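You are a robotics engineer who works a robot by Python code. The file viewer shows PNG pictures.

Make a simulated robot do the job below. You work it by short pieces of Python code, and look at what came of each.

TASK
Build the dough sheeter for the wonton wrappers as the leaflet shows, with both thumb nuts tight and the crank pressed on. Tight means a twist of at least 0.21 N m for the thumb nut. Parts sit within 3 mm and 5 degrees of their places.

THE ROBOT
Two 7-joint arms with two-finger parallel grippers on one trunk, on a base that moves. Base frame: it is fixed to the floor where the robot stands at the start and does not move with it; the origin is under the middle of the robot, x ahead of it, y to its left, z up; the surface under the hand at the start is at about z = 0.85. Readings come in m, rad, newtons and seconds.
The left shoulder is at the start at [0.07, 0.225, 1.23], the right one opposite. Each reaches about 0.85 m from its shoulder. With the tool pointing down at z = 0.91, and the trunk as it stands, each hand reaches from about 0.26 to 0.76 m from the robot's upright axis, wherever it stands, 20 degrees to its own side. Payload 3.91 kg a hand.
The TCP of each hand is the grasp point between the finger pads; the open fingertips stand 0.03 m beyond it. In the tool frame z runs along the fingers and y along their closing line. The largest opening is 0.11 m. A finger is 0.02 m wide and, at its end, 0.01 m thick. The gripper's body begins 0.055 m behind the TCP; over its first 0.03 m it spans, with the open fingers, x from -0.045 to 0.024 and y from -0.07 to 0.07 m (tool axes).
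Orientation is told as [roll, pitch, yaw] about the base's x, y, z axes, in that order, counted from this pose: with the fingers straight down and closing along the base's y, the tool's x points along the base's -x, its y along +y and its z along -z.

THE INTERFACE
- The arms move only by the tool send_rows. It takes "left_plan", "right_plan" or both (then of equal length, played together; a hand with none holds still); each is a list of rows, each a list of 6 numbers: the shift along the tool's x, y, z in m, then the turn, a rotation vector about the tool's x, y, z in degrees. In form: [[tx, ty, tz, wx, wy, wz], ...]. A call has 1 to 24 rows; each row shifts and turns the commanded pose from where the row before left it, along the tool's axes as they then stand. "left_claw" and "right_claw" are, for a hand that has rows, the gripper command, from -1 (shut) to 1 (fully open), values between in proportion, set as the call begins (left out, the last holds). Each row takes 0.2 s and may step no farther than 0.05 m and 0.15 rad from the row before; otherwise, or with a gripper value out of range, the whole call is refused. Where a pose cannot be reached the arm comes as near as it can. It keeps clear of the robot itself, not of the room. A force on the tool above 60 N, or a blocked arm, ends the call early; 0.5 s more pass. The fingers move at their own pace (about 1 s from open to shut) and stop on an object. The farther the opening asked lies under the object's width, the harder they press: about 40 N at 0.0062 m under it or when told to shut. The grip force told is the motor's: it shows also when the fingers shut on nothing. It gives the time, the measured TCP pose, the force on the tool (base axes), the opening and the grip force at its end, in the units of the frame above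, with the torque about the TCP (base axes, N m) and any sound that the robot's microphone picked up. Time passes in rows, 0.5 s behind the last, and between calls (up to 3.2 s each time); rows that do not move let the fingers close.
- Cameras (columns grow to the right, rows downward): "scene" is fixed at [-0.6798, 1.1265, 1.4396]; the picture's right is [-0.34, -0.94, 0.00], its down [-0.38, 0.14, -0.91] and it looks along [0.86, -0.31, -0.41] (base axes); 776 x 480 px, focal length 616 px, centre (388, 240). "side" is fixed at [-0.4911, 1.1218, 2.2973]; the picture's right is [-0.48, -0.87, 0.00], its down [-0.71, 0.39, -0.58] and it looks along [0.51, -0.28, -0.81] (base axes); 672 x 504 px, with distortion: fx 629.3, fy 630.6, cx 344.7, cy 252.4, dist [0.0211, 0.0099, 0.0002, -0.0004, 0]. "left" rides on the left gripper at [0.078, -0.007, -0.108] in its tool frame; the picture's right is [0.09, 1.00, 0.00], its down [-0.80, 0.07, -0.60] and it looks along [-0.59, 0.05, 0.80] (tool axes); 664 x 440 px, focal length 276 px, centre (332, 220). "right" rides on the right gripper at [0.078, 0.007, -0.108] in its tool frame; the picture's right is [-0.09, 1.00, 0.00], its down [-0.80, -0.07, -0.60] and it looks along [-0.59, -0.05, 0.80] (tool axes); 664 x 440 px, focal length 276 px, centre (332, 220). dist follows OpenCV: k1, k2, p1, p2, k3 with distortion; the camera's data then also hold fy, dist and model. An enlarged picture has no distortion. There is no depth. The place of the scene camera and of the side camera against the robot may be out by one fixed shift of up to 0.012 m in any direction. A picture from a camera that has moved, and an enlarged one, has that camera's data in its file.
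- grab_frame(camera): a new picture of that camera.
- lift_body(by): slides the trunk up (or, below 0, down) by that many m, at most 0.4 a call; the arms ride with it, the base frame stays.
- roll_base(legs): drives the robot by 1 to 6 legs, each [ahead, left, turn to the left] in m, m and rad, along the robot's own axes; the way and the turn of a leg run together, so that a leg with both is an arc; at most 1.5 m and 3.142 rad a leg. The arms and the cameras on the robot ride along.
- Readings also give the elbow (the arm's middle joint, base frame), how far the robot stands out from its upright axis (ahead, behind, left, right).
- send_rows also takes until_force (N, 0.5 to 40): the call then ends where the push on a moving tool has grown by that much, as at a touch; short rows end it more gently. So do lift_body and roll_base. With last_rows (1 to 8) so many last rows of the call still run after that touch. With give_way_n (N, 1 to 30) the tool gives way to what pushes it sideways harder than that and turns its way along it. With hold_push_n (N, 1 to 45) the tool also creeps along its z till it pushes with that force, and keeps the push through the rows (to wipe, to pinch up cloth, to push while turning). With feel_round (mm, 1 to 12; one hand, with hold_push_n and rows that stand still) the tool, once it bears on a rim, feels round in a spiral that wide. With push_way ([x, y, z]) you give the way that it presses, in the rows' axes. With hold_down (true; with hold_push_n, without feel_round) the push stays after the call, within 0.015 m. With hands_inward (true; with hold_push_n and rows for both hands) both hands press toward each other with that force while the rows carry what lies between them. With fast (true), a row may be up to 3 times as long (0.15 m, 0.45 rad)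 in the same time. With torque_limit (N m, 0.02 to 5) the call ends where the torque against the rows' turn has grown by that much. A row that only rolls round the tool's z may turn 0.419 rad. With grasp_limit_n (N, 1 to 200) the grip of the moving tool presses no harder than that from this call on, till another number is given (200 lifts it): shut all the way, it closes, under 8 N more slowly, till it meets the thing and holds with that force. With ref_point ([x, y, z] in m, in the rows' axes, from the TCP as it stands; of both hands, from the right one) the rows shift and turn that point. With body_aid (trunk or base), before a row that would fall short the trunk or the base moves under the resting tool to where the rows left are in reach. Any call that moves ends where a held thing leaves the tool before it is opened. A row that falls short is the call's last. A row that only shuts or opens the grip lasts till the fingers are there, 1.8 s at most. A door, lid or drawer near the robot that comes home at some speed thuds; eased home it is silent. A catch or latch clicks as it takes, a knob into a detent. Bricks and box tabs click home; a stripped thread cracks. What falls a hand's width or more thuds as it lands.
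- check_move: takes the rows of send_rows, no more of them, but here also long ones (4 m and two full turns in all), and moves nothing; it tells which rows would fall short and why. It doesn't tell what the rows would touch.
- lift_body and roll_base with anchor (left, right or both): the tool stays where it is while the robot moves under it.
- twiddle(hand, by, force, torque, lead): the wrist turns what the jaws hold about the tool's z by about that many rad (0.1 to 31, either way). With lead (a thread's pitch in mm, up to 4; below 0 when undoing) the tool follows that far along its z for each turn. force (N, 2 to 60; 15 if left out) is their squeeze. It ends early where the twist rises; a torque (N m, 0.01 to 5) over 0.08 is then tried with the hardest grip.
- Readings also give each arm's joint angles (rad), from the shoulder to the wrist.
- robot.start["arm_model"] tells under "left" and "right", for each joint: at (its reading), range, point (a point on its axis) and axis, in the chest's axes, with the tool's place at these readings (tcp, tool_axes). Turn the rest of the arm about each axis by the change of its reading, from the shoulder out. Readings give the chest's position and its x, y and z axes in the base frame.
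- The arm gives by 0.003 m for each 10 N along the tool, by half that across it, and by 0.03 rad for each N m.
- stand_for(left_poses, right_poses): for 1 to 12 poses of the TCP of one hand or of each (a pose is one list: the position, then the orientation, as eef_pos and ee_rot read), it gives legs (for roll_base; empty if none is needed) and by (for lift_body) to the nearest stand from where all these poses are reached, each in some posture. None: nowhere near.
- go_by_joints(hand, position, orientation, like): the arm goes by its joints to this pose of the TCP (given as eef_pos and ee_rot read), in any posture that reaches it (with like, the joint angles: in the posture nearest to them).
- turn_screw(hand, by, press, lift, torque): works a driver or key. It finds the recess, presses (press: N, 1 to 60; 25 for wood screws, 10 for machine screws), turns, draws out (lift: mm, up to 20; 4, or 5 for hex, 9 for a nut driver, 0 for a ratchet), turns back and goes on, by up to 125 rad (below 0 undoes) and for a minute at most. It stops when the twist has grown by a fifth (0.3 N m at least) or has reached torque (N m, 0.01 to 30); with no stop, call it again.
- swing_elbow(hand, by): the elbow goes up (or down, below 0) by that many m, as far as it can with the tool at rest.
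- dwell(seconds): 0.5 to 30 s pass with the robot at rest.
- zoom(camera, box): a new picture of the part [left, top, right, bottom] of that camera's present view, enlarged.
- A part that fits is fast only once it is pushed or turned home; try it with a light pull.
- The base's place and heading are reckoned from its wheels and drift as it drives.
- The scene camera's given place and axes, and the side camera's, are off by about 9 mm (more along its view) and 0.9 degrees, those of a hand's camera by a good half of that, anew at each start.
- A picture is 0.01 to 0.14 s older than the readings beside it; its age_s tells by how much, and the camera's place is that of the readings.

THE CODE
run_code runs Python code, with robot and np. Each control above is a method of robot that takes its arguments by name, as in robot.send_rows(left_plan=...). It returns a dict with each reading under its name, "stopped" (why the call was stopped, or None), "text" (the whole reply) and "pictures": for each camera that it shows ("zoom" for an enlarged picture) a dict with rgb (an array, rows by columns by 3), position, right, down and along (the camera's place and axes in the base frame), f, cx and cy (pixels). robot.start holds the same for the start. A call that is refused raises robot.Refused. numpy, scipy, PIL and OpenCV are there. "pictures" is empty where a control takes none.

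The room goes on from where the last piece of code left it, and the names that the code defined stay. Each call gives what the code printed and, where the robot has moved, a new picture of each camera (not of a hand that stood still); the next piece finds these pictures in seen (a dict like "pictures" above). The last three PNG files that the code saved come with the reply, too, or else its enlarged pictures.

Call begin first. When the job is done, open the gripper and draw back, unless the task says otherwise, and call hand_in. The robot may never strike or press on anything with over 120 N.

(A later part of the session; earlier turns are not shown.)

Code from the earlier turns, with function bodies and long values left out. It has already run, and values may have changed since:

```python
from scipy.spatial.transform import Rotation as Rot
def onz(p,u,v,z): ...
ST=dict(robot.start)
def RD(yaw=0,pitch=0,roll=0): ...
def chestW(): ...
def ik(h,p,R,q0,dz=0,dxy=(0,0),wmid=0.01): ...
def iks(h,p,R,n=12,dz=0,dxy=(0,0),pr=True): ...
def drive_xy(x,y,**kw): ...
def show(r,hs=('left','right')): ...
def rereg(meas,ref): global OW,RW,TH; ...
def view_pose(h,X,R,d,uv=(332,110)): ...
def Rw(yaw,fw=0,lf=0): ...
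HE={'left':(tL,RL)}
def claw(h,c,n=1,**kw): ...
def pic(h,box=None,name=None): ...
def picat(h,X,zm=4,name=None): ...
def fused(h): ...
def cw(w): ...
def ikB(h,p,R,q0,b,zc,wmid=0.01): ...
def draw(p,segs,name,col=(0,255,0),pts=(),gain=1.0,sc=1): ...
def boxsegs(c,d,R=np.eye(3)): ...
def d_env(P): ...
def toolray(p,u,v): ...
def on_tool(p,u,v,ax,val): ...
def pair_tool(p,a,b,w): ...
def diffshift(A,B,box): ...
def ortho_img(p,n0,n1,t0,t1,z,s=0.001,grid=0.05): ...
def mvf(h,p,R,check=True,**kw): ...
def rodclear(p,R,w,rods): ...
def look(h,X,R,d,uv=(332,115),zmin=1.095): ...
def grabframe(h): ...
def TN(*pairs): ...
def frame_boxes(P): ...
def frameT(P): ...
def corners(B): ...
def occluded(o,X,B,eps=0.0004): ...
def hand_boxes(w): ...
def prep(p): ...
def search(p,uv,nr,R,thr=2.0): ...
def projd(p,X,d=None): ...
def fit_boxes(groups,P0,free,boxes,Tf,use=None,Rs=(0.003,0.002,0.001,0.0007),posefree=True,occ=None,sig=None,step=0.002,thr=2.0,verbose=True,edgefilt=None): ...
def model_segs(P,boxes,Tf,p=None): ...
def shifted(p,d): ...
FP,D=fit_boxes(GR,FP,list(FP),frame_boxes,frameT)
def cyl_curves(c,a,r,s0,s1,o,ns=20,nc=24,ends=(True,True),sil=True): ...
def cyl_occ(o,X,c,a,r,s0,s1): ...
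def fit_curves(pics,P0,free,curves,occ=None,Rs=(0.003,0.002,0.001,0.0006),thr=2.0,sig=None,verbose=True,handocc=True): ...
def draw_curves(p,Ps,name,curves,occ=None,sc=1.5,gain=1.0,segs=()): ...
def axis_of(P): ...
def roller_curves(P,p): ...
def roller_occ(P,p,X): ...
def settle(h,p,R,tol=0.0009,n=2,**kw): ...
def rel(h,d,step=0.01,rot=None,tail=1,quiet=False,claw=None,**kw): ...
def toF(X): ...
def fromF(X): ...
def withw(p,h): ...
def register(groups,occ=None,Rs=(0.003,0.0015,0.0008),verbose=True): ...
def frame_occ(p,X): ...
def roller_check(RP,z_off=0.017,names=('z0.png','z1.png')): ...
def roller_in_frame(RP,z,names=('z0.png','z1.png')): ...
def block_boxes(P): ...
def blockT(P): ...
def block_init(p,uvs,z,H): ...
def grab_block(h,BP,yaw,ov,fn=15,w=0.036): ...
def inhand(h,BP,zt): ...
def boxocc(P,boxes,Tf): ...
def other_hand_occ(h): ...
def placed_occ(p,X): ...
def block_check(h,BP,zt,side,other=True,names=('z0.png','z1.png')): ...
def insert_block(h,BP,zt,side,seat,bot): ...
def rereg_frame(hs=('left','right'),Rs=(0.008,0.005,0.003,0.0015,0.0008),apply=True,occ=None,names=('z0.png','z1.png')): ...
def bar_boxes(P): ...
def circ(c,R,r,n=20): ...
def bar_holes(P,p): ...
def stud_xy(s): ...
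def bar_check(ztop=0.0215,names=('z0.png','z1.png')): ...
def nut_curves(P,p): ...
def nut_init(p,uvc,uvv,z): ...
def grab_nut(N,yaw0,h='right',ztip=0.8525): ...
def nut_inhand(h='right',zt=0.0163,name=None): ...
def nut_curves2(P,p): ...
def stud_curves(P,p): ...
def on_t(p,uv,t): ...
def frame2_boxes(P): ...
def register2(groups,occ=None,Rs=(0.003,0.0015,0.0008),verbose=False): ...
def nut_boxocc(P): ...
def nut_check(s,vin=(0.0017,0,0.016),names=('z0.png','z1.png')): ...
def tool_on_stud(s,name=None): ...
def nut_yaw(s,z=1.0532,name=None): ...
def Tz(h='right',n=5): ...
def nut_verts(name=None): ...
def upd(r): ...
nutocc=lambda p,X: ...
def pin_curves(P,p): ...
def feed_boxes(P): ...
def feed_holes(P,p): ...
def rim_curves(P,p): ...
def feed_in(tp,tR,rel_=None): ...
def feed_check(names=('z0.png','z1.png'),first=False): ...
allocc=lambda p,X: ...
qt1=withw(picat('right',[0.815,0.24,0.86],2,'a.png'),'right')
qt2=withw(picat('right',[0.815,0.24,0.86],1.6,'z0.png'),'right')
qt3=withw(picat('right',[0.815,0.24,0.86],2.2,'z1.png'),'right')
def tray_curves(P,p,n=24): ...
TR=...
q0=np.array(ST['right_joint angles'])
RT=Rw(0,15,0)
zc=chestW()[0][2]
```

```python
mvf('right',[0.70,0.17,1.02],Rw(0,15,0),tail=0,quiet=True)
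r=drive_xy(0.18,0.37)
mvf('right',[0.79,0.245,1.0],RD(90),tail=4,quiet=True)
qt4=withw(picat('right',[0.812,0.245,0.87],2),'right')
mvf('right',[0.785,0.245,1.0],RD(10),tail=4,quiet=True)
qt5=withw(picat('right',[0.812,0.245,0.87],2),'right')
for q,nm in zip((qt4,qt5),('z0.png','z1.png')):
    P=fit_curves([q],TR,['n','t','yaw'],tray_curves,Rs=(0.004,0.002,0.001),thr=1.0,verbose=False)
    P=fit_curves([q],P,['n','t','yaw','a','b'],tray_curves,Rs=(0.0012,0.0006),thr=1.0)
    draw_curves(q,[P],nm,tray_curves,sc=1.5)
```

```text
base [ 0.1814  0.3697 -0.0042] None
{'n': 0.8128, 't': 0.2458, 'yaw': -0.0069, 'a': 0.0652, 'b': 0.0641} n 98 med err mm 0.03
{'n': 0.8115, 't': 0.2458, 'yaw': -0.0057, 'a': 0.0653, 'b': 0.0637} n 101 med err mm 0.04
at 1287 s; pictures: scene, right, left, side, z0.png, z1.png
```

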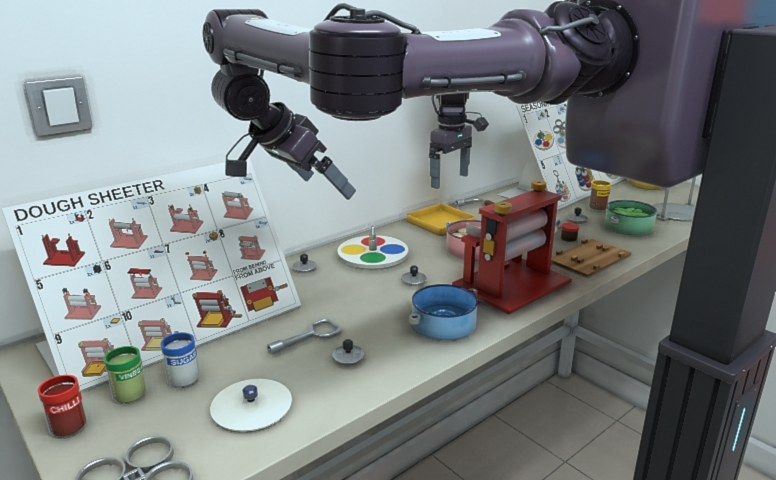

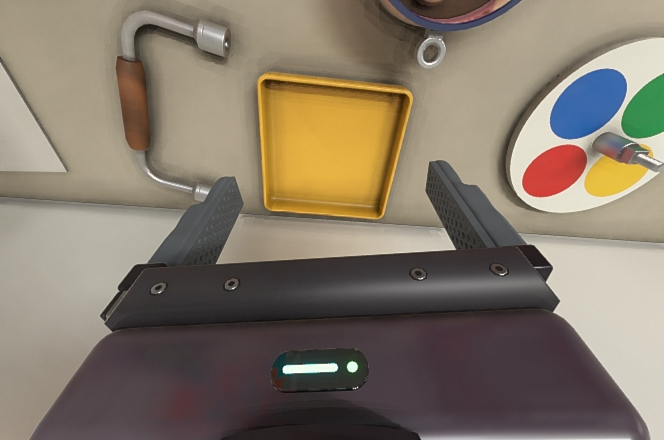

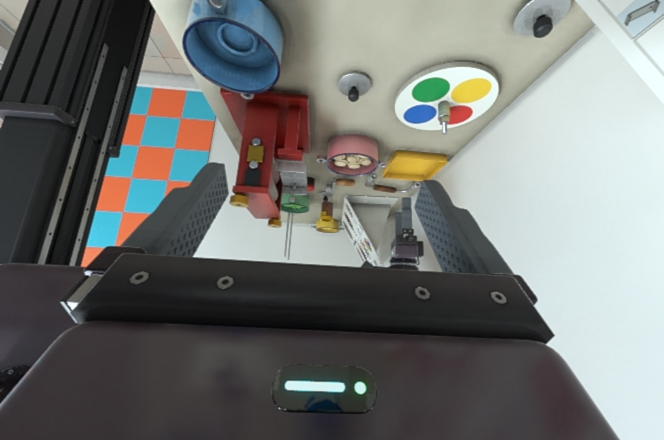

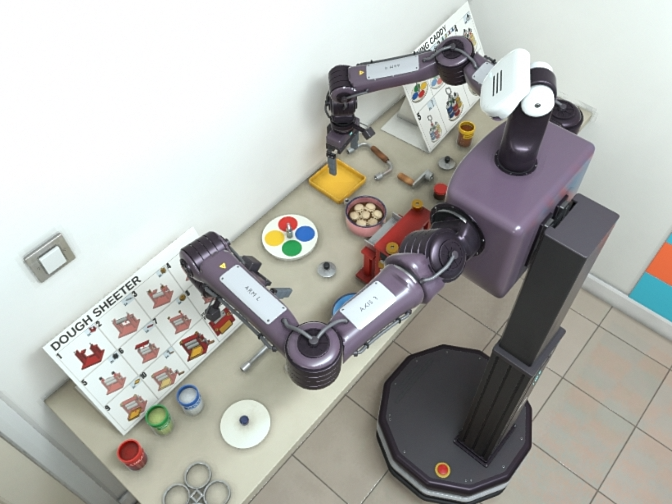

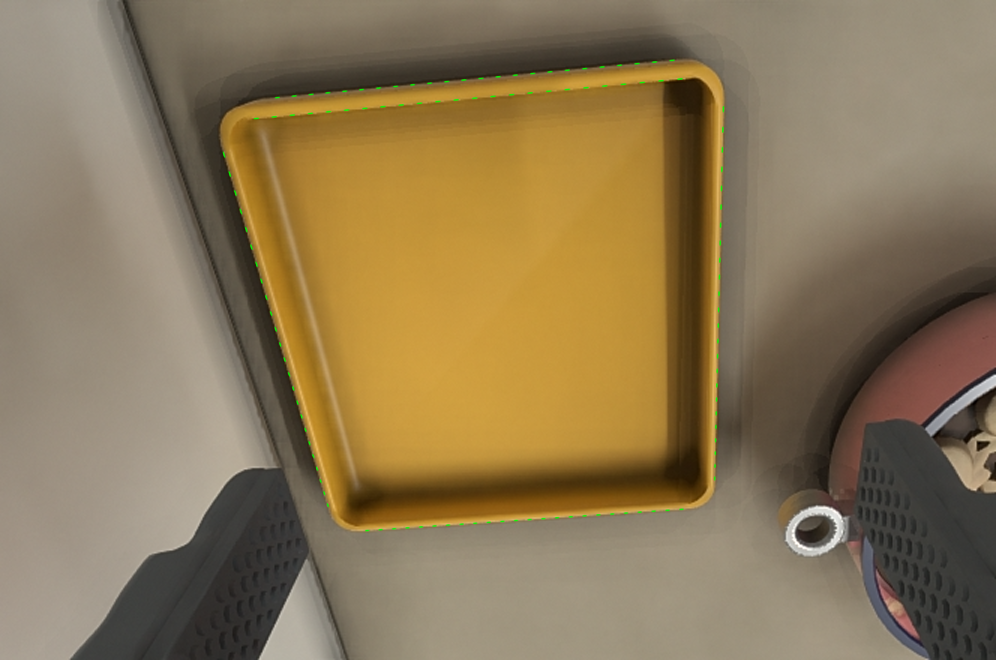

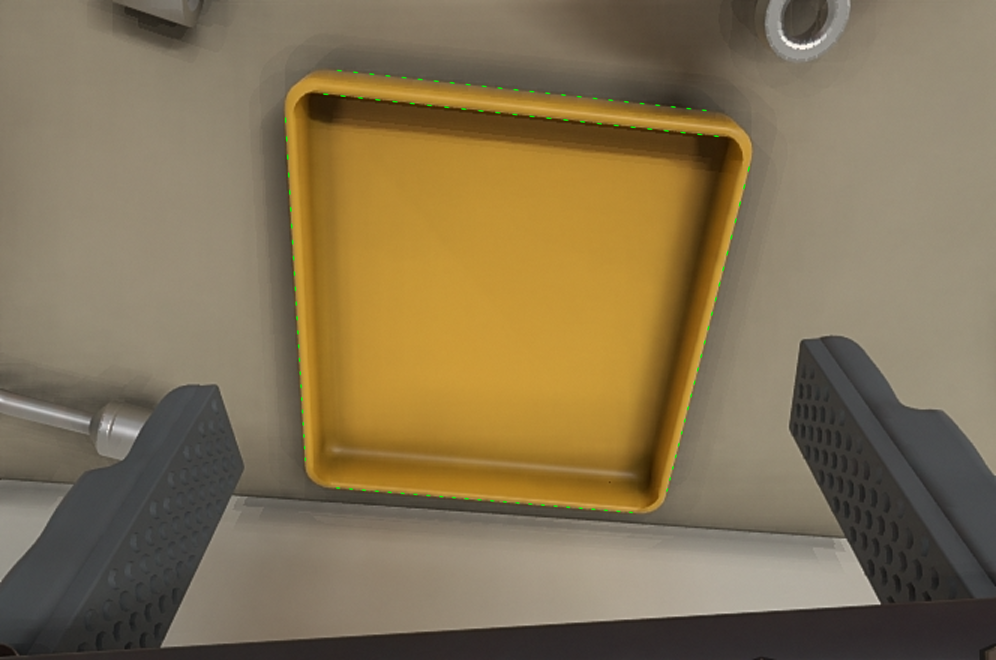

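```python
TR.update(n=0.812,t=0.2458,yaw=-0.006,a=0.0652,b=0.064,tw=0.0033,H=0.0215,z=0.8714)
def RTy(y): return Rot.from_euler('z',y).as_matrix()@Rw(0,15,0)
def tray_grip(P):
    t,R=blockT(P);Rg=RTy(P['yaw']);tip=t+R@[-0.041,-0.0624,-0.0125];return tip-0.03*Rg[:,2],Rg
G,Rg=tray_grip(TR);print(G)
mvf('right',G+[0,0,0.07],Rg,tail=1,claw=cw(0.018),quiet=True)
mvf('right',G+[0,0,0.025],Rg,tail=5,step=0.015)
q=withw(picat('right',[0.80,0.23,0.87],1.7),'right')
P=fit_curves([q],TR,['n','t','yaw'],tray_curves,Rs=(0.003,0.0015,0.0008),thr=1.0);draw_curves(q,[P],'z0.png',tray_curves,sc=1.3)
G,Rg=tray_grip(P);d=G-q['tp'];print(d,ST['right_grip_width'])
```

```text
[0.7629 0.1837 0.8879]
t=1291.3 stop=None
 right pW=[0.7651 0.1837 0.9139] rpyW=[  0.17 -14.9   -0.47] F=[-1.3 -1.1  0.2] T=[ 0.01  0.   -0.02] w=0.0176 g=0.0 q=[ 1.46  0.55 -1.99  1.36 -0.9  -0.18  2.39]
  fused [0.7648 0.1843 0.9149] err mm [2.  0.6 2. ] deg [ 0.1   0.04 -0.02]
{'n': 0.8118, 't': 0.2457, 'yaw': -0.0091} n 38 med err mm 0.04
[-0.0023 -0.0005 -0.027 ] 0.0176
at 1291 s; pictures: scene, right, side, z0.png
```

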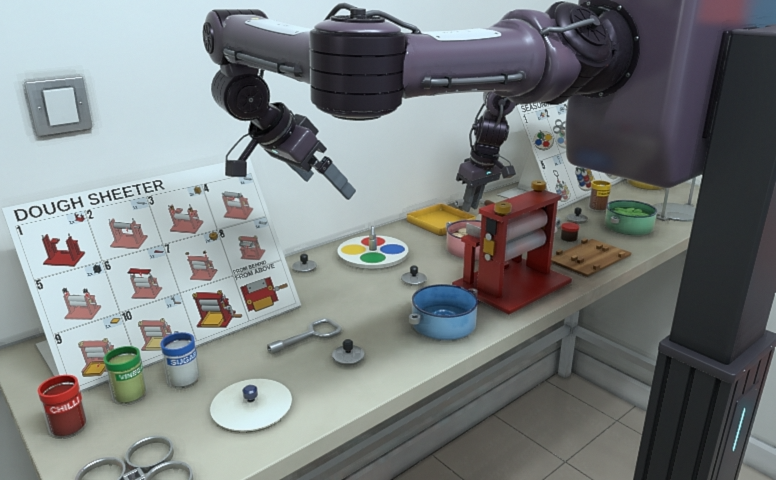

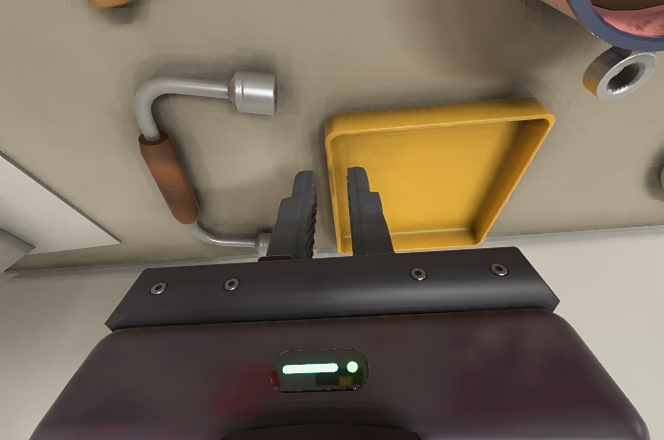

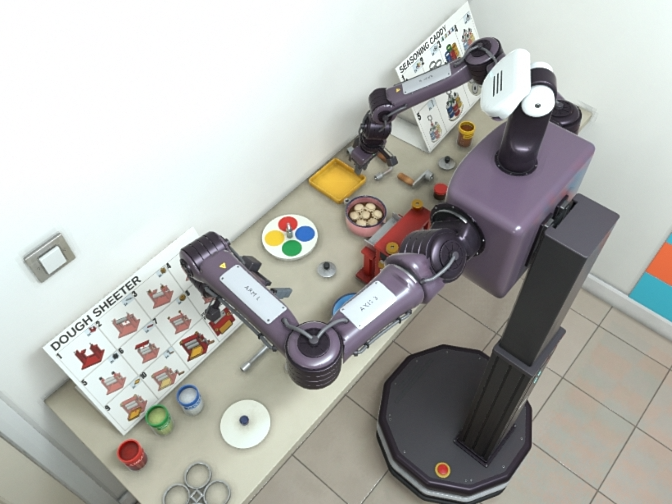

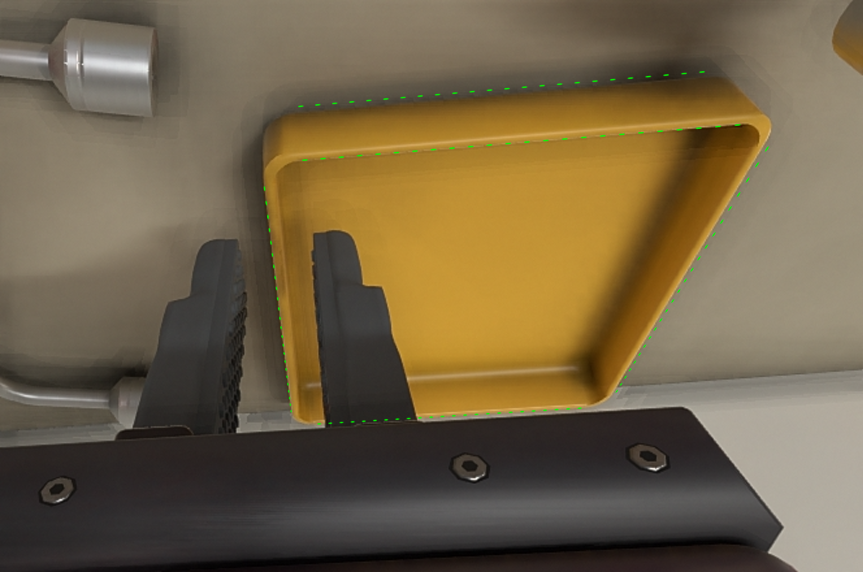

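```python
r=rel('right',[d[0],d[1],-0.01],step=0.005,tail=0,quiet=True)
r=rel('right',[0,0,d[2]+0.01],step=0.003,until_force=3,tail=2)
if not r['stopped']:
    r=claw('right',-1,6,grasp_limit_n=40);show(r,('right',))
    qa=withw(pic('right',[300,110,620,322],'z0.png'),'right')
    r=rel('right',[0,0,0.012],step=0.003,tail=6)
    qb=withw(pic('right',[300,110,620,322],'z1.png'),'right')
    print(diffshift(qa,qb,(380,40,600,140)))
```

```text
t=1294.9 stop=None
 right pW=[0.7632 0.1826 0.8885] rpyW=[  0.17 -15.01  -0.47] F=[-0.2  0.4 -0.1] T=[-0.    0.02 -0.03] w=0.0176 g=0.0 q=[ 1.4   0.53 -2.    1.3  -0.85 -0.2   2.36]
t=1296.7 stop=None
 right pW=[0.7625 0.1825 0.8869] rpyW=[  0.11 -14.9   -0.35] F=[ 0.  -0.9  0.2] T=[-0.02 -0.    0.01] w=0.0021 g=40.3 q=[ 1.4   0.53 -2.    1.3  -0.85 -0.2   2.36]
t=1298.8 stop=None
 right pW=[0.7637 0.1831 0.8997] rpyW=[ -0.06 -14.84  -0.24] F=[ 1.4  0.2 -0.6] T=[-0.04  0.03  0.02] w=0.0021 g=40.2 q=[ 1.43  0.54 -1.99  1.33 -0.88 -0.2   2.37]
((-1, 0), 0.958)
at 1299 s; pictures: scene, right, side, z0.png, z1.png
```

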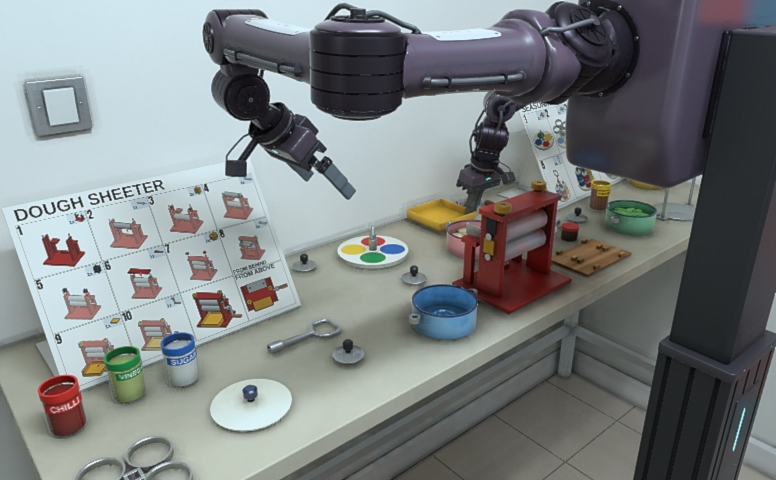

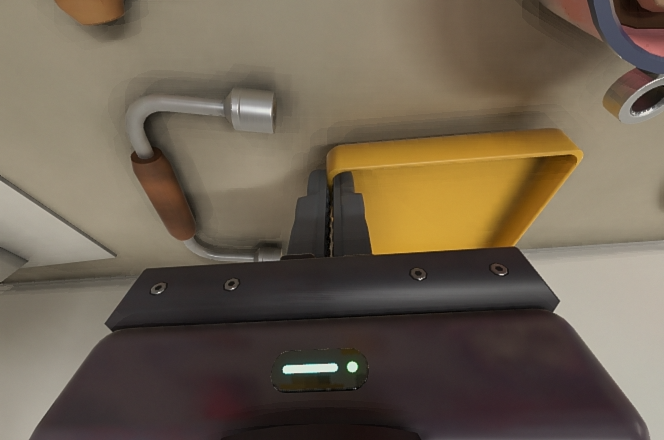

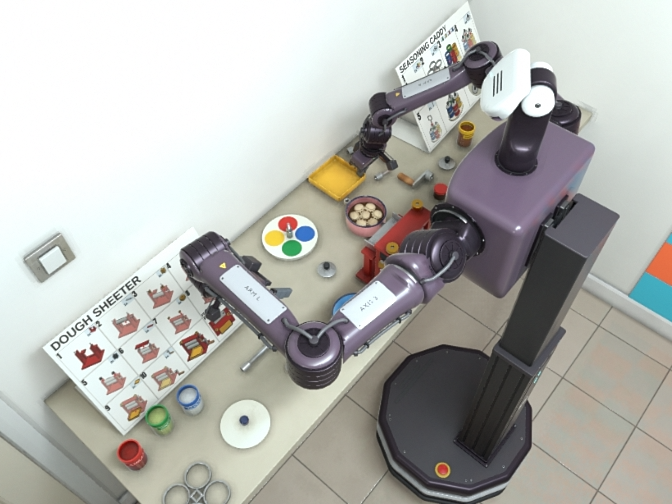

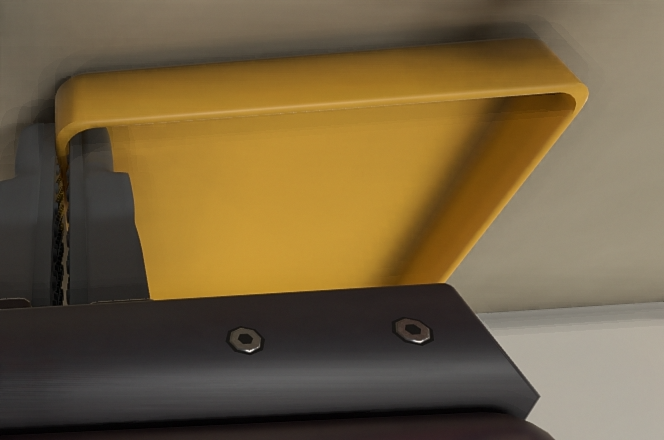

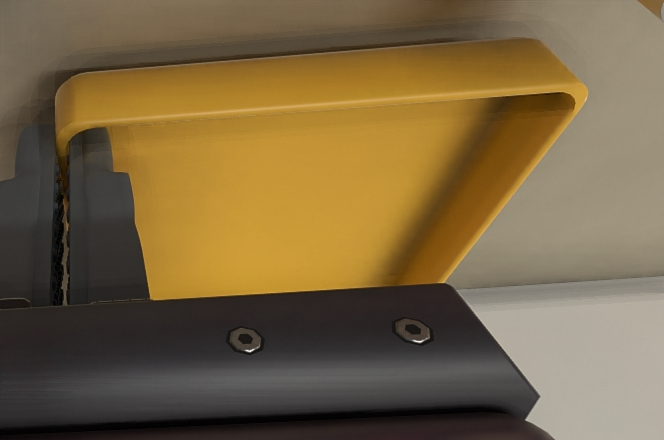

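```python
TIN=(qa['tR'].T@(blockT(P)[0]-qa['tp']),qa['tR'].T@blockT(P)[1]);print(TIN[0])
r=rel('right',[0.002,0,0.105],step=0.015,tail=0,quiet=True)
mvf('right',[0.68,0.08,1.005],RTy(0),step=0.02,tail=1)
r=drive_xy(-0.13,0.38)
show(ST)
qb=withw(pic('right',[300,110,620,322],'z1.png'),'right');print(diffshift(qa,qb,(380,40,600,140)))
```

```text
[-0.0429  0.064   0.0287]
t=1303.3 stop=None
 right pW=[0.68   0.0814 1.0016] rpyW=[  0.23 -14.95  -0.41] F=[-0.3  0.  -1.1] T=[-0.05  0.08 -0.04] w=0.0021 g=39.9 q=[ 1.64  1.07 -1.95  1.85 -1.06 -0.24  2.31]
  fused [0.6798 0.0809 1.0026] err mm [-0.2  0.9 -2.4] deg [ 0.19 -0.04 -0.31]
base [-0.1324  0.3764 -0.0032] None
t=1306.0 stop=None
 left pW=[0.257  0.7667 1.1418] rpyW=[  0.   -40.16 -90.02] F=[-0.8  0.  -0.2] T=[0.03 0.02 0.01] w=0.1095 g=0.0 q=[ 2.38  1.53 -2.36  1.67 -1.48  0.73  0.16]
 right pW=[0.3614 0.0914 1.0017] rpyW=[ -0.   -15.41  -0.07] F=[-0.1 -0.4 -1.2] T=[-0.04  0.03  0.  ] w=0.0021 g=40.1 q=[ 1.64  1.08 -1.95  1.86 -1.05 -0.24  2.31]
((-169, 13), 0.538)
at 1306 s; pictures: scene, right, left, side, z1.png
```

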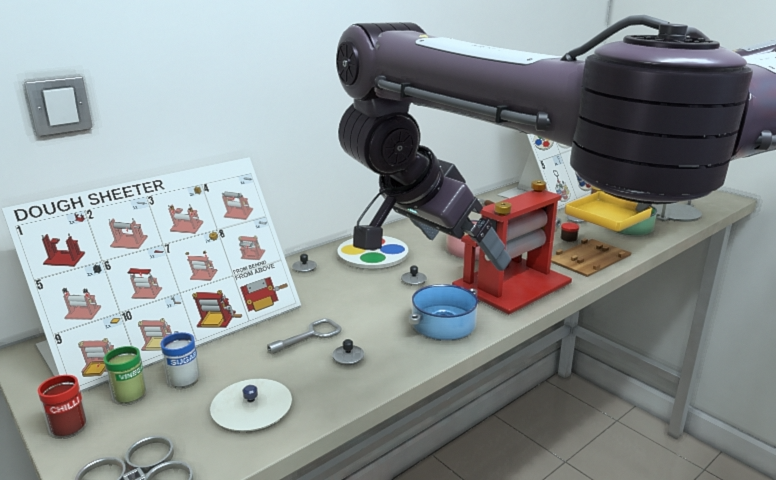

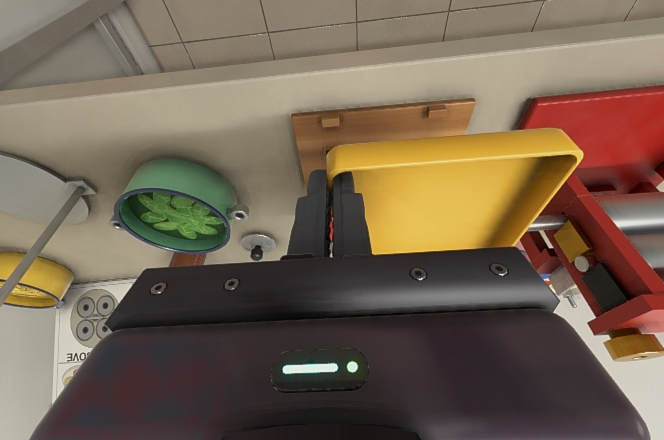

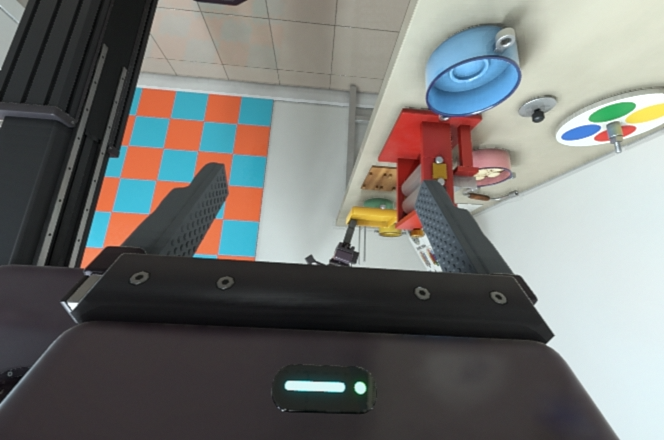

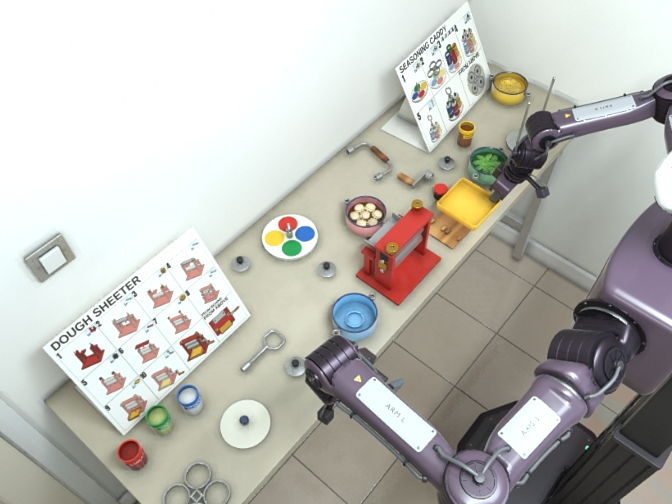

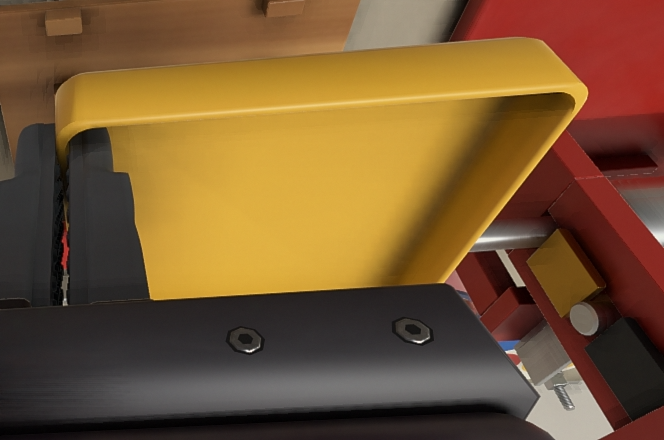

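```python
mvf('right',[0.285,0.12,0.99],RTy(0),step=0.02,tail=0,quiet=True)
r=drive_xy(-0.13,0.48)
mvf('right',[0.29,0.3115,0.97],RTy(FP['yaw']),step=0.02,tail=2)
for R_,d_ in((Rw(-60,5,-20),0.36),(Rw(-45,10,-15),0.36),(Rw(-90,10,-20),0.36)):
    p=view_pose('left',[0.43,0.41,0.88],R_,d_,(332,110));print(p,p+R_@HE['left'][0],iks('left',p,R_,n=1,pr=False)[:1],ik('left',p,R_,np.array(ST['left_joint angles'])))
```

```text
base [-0.135   0.4823  0.0018] None
t=1311.5 stop=None
 right pW=[0.2923 0.308  0.9707] rpyW=[ -0.11 -14.95   0.22] F=[ 0.1  0.4 -1.1] T=[-0.03  0.05  0.  ] w=0.0021 g=40.0 q=[ 1.51  0.85 -1.93  2.05 -1.11 -0.46  2.71]
  fused [0.2922 0.3078 0.9718] err mm [ 2.2 -3.7  1.8] deg [-0.08  0.07 -0.22]
[0.4005 0.5007 1.0997] [0.3482 0.5994 1.1772] [(array([ 0.4677, -0.2674, -0.2663,  1.6504,  0.4552, -2.0071, -1.0855]), np.float64(0.0012116753462208822), np.float64(1.1429079904701211e-11))] (array([ 1.7642,  0.4556, -1.8436,  1.5693, -1.0219,  0.2385,  1.7163]), np.float64(0.00011903714281559205), np.float64(0.44422039498047705))
[0.3777 0.4777 1.1037] [0.3008 0.5544 1.1855] [(array([ 0.4573, -0.1502, -0.5148,  1.7414,  0.6025, -1.9879, -0.7534]), np.float64(0.0005364521402458359), np.float64(0.01927569438445853))] (array([ 1.8076,  0.3862, -1.8486,  1.6759, -1.0605,  0.0965,  2.1293]), np.float64(0.0001677745356622912), np.float64(0.4055465394278419))
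[0.3861 0.5027 1.0964] [0.363  0.6138 1.1713] [(array([ 0.4109, -0.1799, -0.3903,  1.7556,  0.6582, -1.9672, -1.6979]), np.float64(0.0005017055690659712), np.float64(0.03993125570834222))] (array([ 1.7425,  0.5214, -1.8158,  1.7075, -1.0034,  0.0855,  1.2477]), np.float64(0.00010321803048693497), np.float64(0.4626758289521531))
at 1312 s; pictures: scene, right, left, side
```

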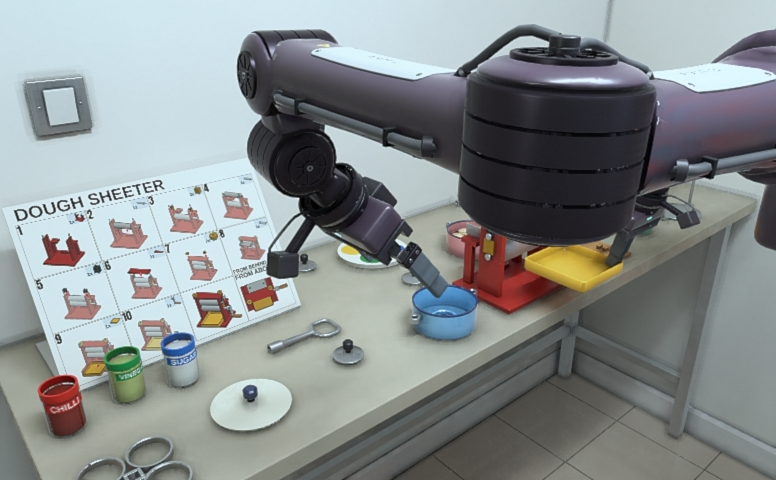

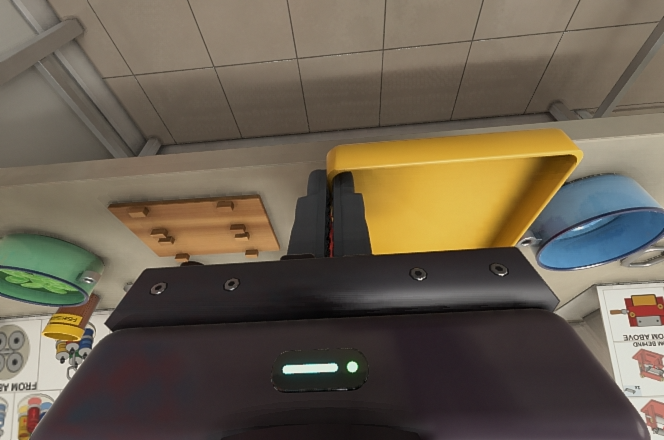

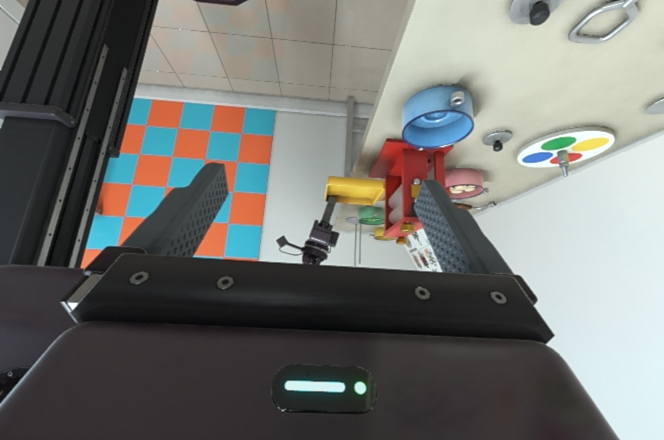

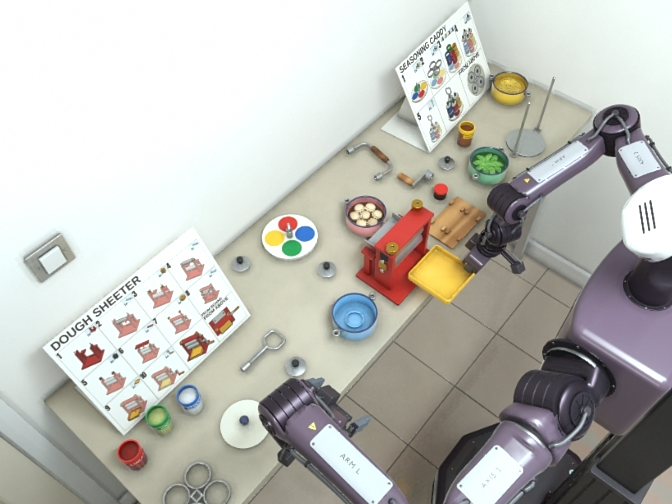

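```python
print(look('left',[0.42,0.41,0.88],Rw(-45,15,-15),0.37,(332,110),zmin=1.09));show(ST,('left',))
def tray_in(tp,tR):
    t=tp+tR@TIN[0];R=tR@TIN[1];e=Rot.from_matrix(R).as_euler('xyz')
    return dict(TR,n=t[0],t=t[1],z=t[2],rx=e[0],ry=e[1],yaw=e[2])
def tray_occ(P): return boxocc(P,lambda P:np.array([(-P['a'],P['a'],-P['b'],P['b'],-P['H'],0.001)]),blockT)
def frame2_occ(p,X):
    t,R=frameT(FP);return occluded(R.T@(p['position']-t),(X-t)@R,frame2_boxes(FP))
def tray_check(first=False,P=None,free=('n','t','z','yaw'),names=('z0.png',)):
    if P is None: tp,tR=fused('right');P=tray_in(tp,tR)
    to=tray_occ(P);oh=other_hand_occ('right')
    gl=[withw(picat('left',[(P['n']+0.44)/2,0.38,0.89],2.4),'left'),withw(picat('left',[0.45,0.39,0.95],1.6),'left')]
    oc=lambda p,X:allocc(p,X)|to(p,X)|oh(p,X)
    if first:
        Q,D=fit_boxes([gl],FP,['n','t','yaw'],frame2_boxes,frameT,Rs=(0.01,0.006,0.003,0.0015,0.0008),occ=oc,step=0.0015,posefree=False)
        draw(gl[1],model_segs(Q,frame2_boxes,frameT,gl[1]),'z1.png',sc=1.3)
        L=np.array([[0,0.1,0],[0,-0.1,0],[0.1,0,0],[-0.1,0,0]]);t1,R1=frameT(Q);t0,R0=frameT(FP);rereg(t1+L@R1.T,t0+L@R0.T);return
    gl=register2([gl],occ=oc)[0]
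    oc2=lambda Q,p,X:oh(p,X)|frame2_occ(p,X)|allocc(p,X)
    Q=fit_curves(gl[:1],P,list(free),tray_curves,occ=oc2,Rs=(0.003,0.0015,0.0008),thr=1.0,sig=dict(z=0.002),verbose=False)
    for nm,X in (('by hand',P),('by left cam',Q)):
        c=toF([X['n'],X['t'],X['z']]);print(nm,'back wall x %.4f y %.4f bottom z %.4f dyaw %.2f rx %.2f ry %.2f'%(c[0]+X['a'],c[1],c[2]-0.022,np.degrees(X['yaw']-FP['yaw']),np.degrees(X['rx']),np.degrees(X['ry'])))
    if names: draw_curves(gl[0],[Q],names[0],tray_curves,occ=oc2,segs=model_segs(FP,frame2_boxes,frameT,gl[0]),sc=1.5)
    return Q
tray_check(first=True)
Q=tray_check()
```

```text
True
t=1317.3 stop=None
 left pW=[0.3411 0.4807 1.1048] rpyW=[ -0.57 -21.08 -42.81] F=[-0.3  0.9  1.4] T=[-0.01 -0.   -0.03] w=0.1095 g=0.0 q=[ 1.92  0.42 -1.94  1.91 -0.98 -0.02  2.31]
{'n': 0.4652, 't': 0.3757, 'yaw': 0.0109} n 1012
rot -0.22076360329902378 shift [ 0.0006 -0.002 ] resid [0. 0. 0. 0.]
by hand back wall x -0.0609 y -0.0032 bottom z 0.9327 dyaw -0.59 rx 0.01 ry -0.07
by left cam back wall x -0.0610 y -0.0044 bottom z 0.9324 dyaw -0.57 rx 0.01 ry -0.07
at 1317 s; pictures: scene, left, side, z1.png, z0.png
```

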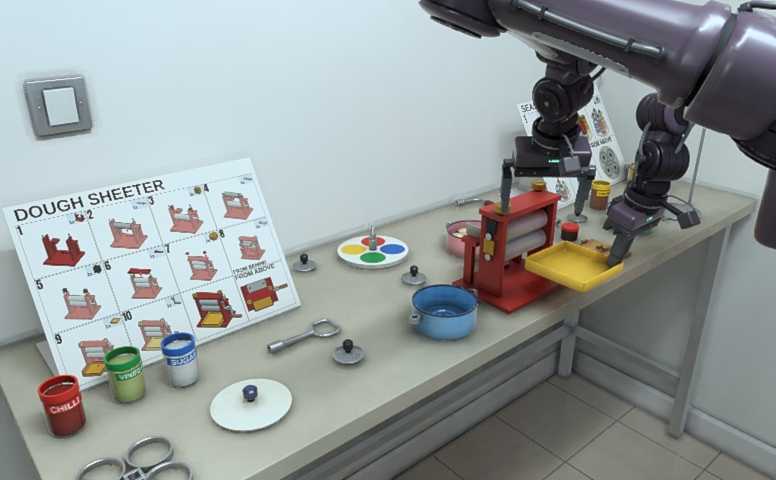

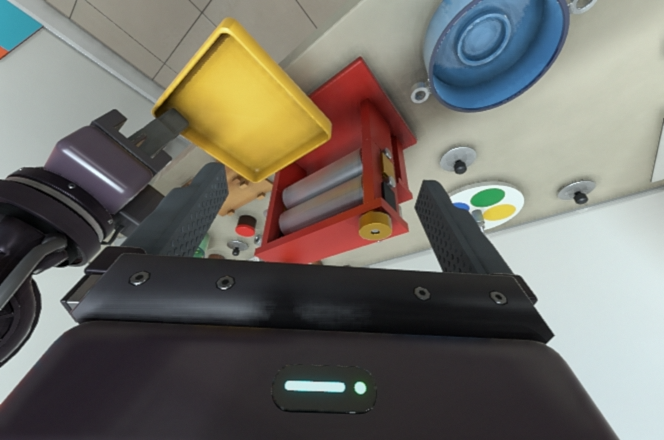

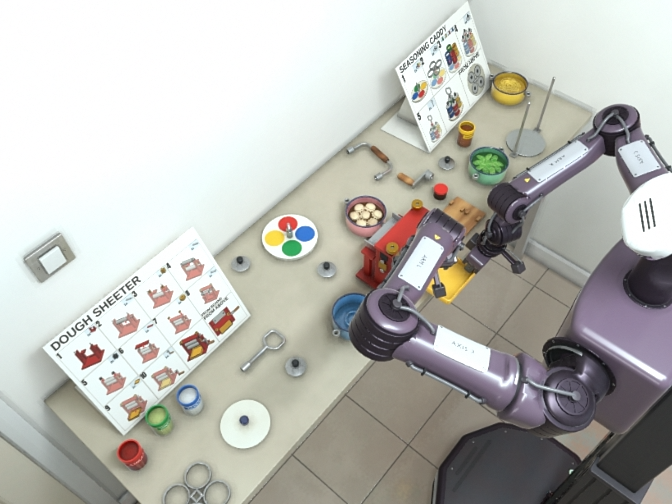

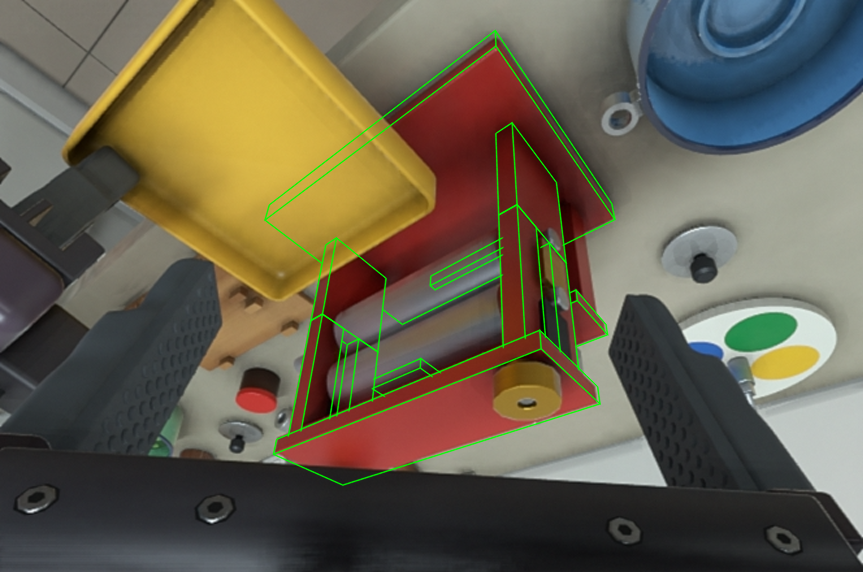

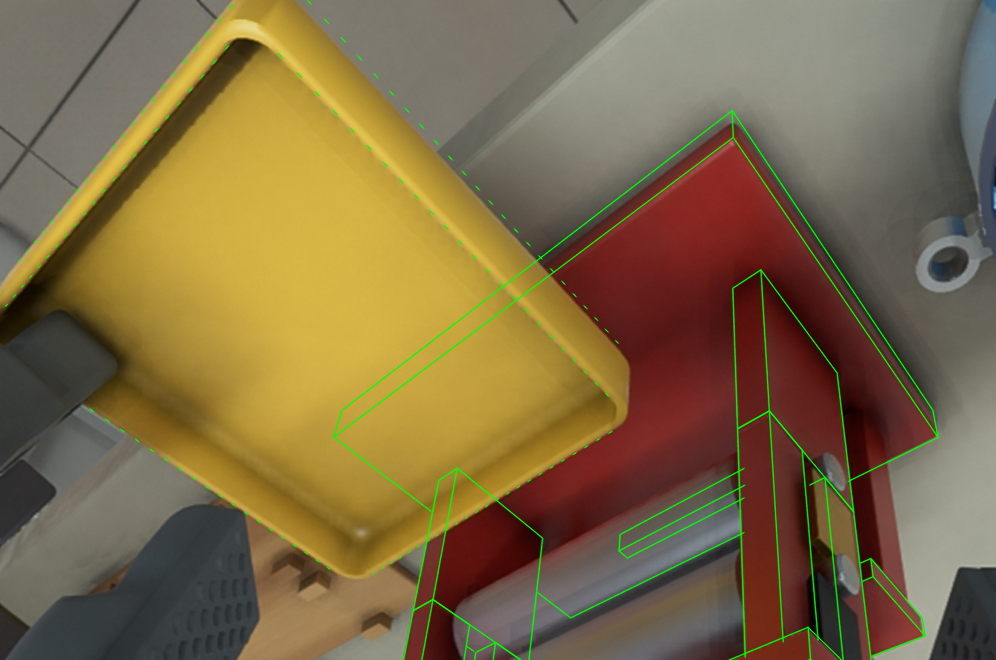

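```python
r=rel('right',[0.005,0.0035,-0.05],rot=[0,0,0.55],step=0.01,tail=0,until_force=4,quiet=True)
r=rel('right',[0.02,0,-0.011],step=0.004,tail=3,until_force=3)
Q=tray_check()
```

```text
t=1322.5 stop=None
 right pW=[0.3163 0.3132 0.9079] rpyW=[  0.34 -15.18   0.46] F=[-0.   0.2 -0.5] T=[-0.07  0.03 -0.01] w=0.0021 g=40.1 q=[ 1.42  0.75 -1.99  1.86 -0.94 -0.48  2.58]
by hand back wall x -0.0359 y 0.0046 bottom z 0.8707 dyaw -0.02 rx 0.33 ry -0.25
by left cam back wall x -0.0363 y 0.0031 bottom z 0.8712 dyaw 0.19 rx 0.33 ry -0.25
at 1323 s; pictures: scene, right, side, z0.png
```

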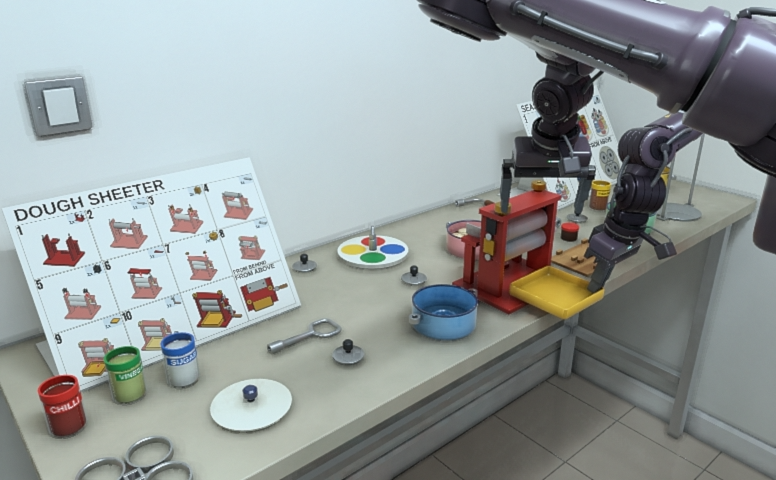

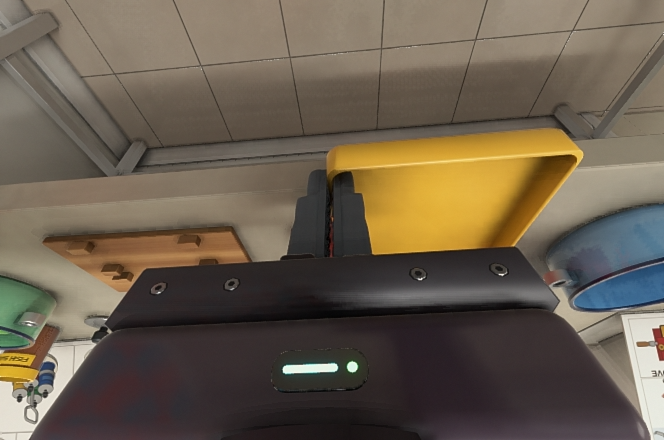

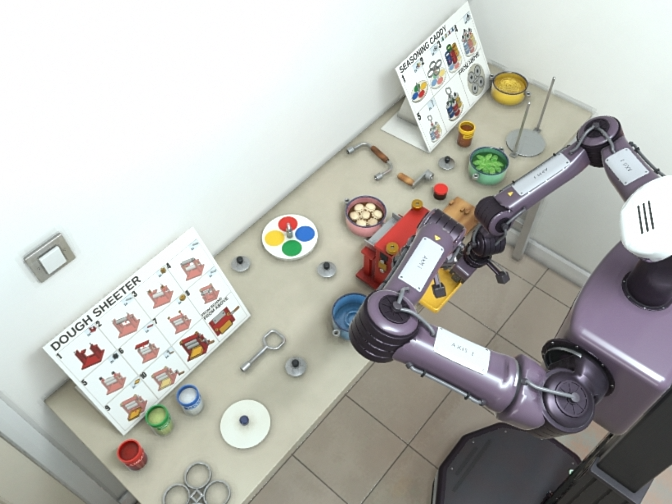

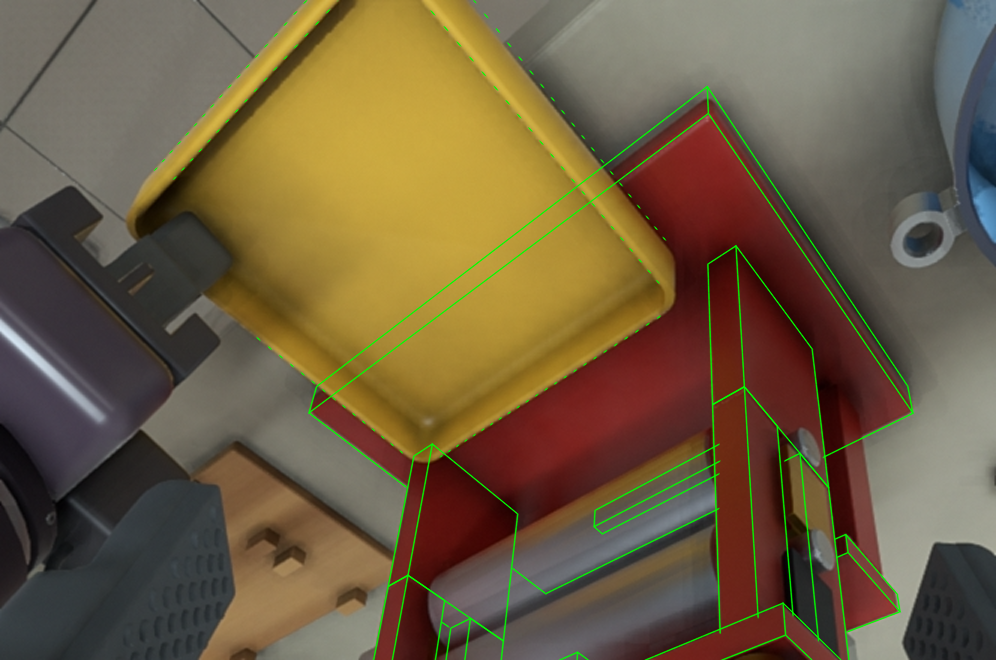

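```python
r=rel('right',[0.003,-0.0035,-0.002],step=0.003,tail=2,until_force=3,quiet=True)
Q=tray_check(names=())
c=toF([Q['n'],Q['t'],Q['z']])
if abs(c[1])<0.003:
    r=rel('right',[0.068,-c[1],0],step=0.005,tail=3,until_force=3)
    Q=tray_check()
```

```text
by hand back wall x -0.0335 y 0.0013 bottom z 0.8686 dyaw -0.10 rx 0.30 ry -0.15
by left cam back wall x -0.0336 y 0.0001 bottom z 0.8690 dyaw 0.22 rx 0.30 ry -0.15
t=1327.2 stop=None
 right pW=[0.3876 0.3092 0.9064] rpyW=[  0.29 -15.07   0.51] F=[-0.3 -0.2 -1.2] T=[-0.06  0.08 -0.03] w=0.0021 g=40.0 q=[ 1.45  0.65 -1.98  1.62 -0.92 -0.33  2.48]
by hand back wall x 0.0359 y 0.0003 bottom z 0.8682 dyaw 0.01 rx 0.28 ry -0.20
by left cam back wall x 0.0359 y -0.0014 bottom z 0.8688 dyaw 0.31 rx 0.28 ry -0.20
at 1327 s; pictures: scene, right, side, z0.png
```

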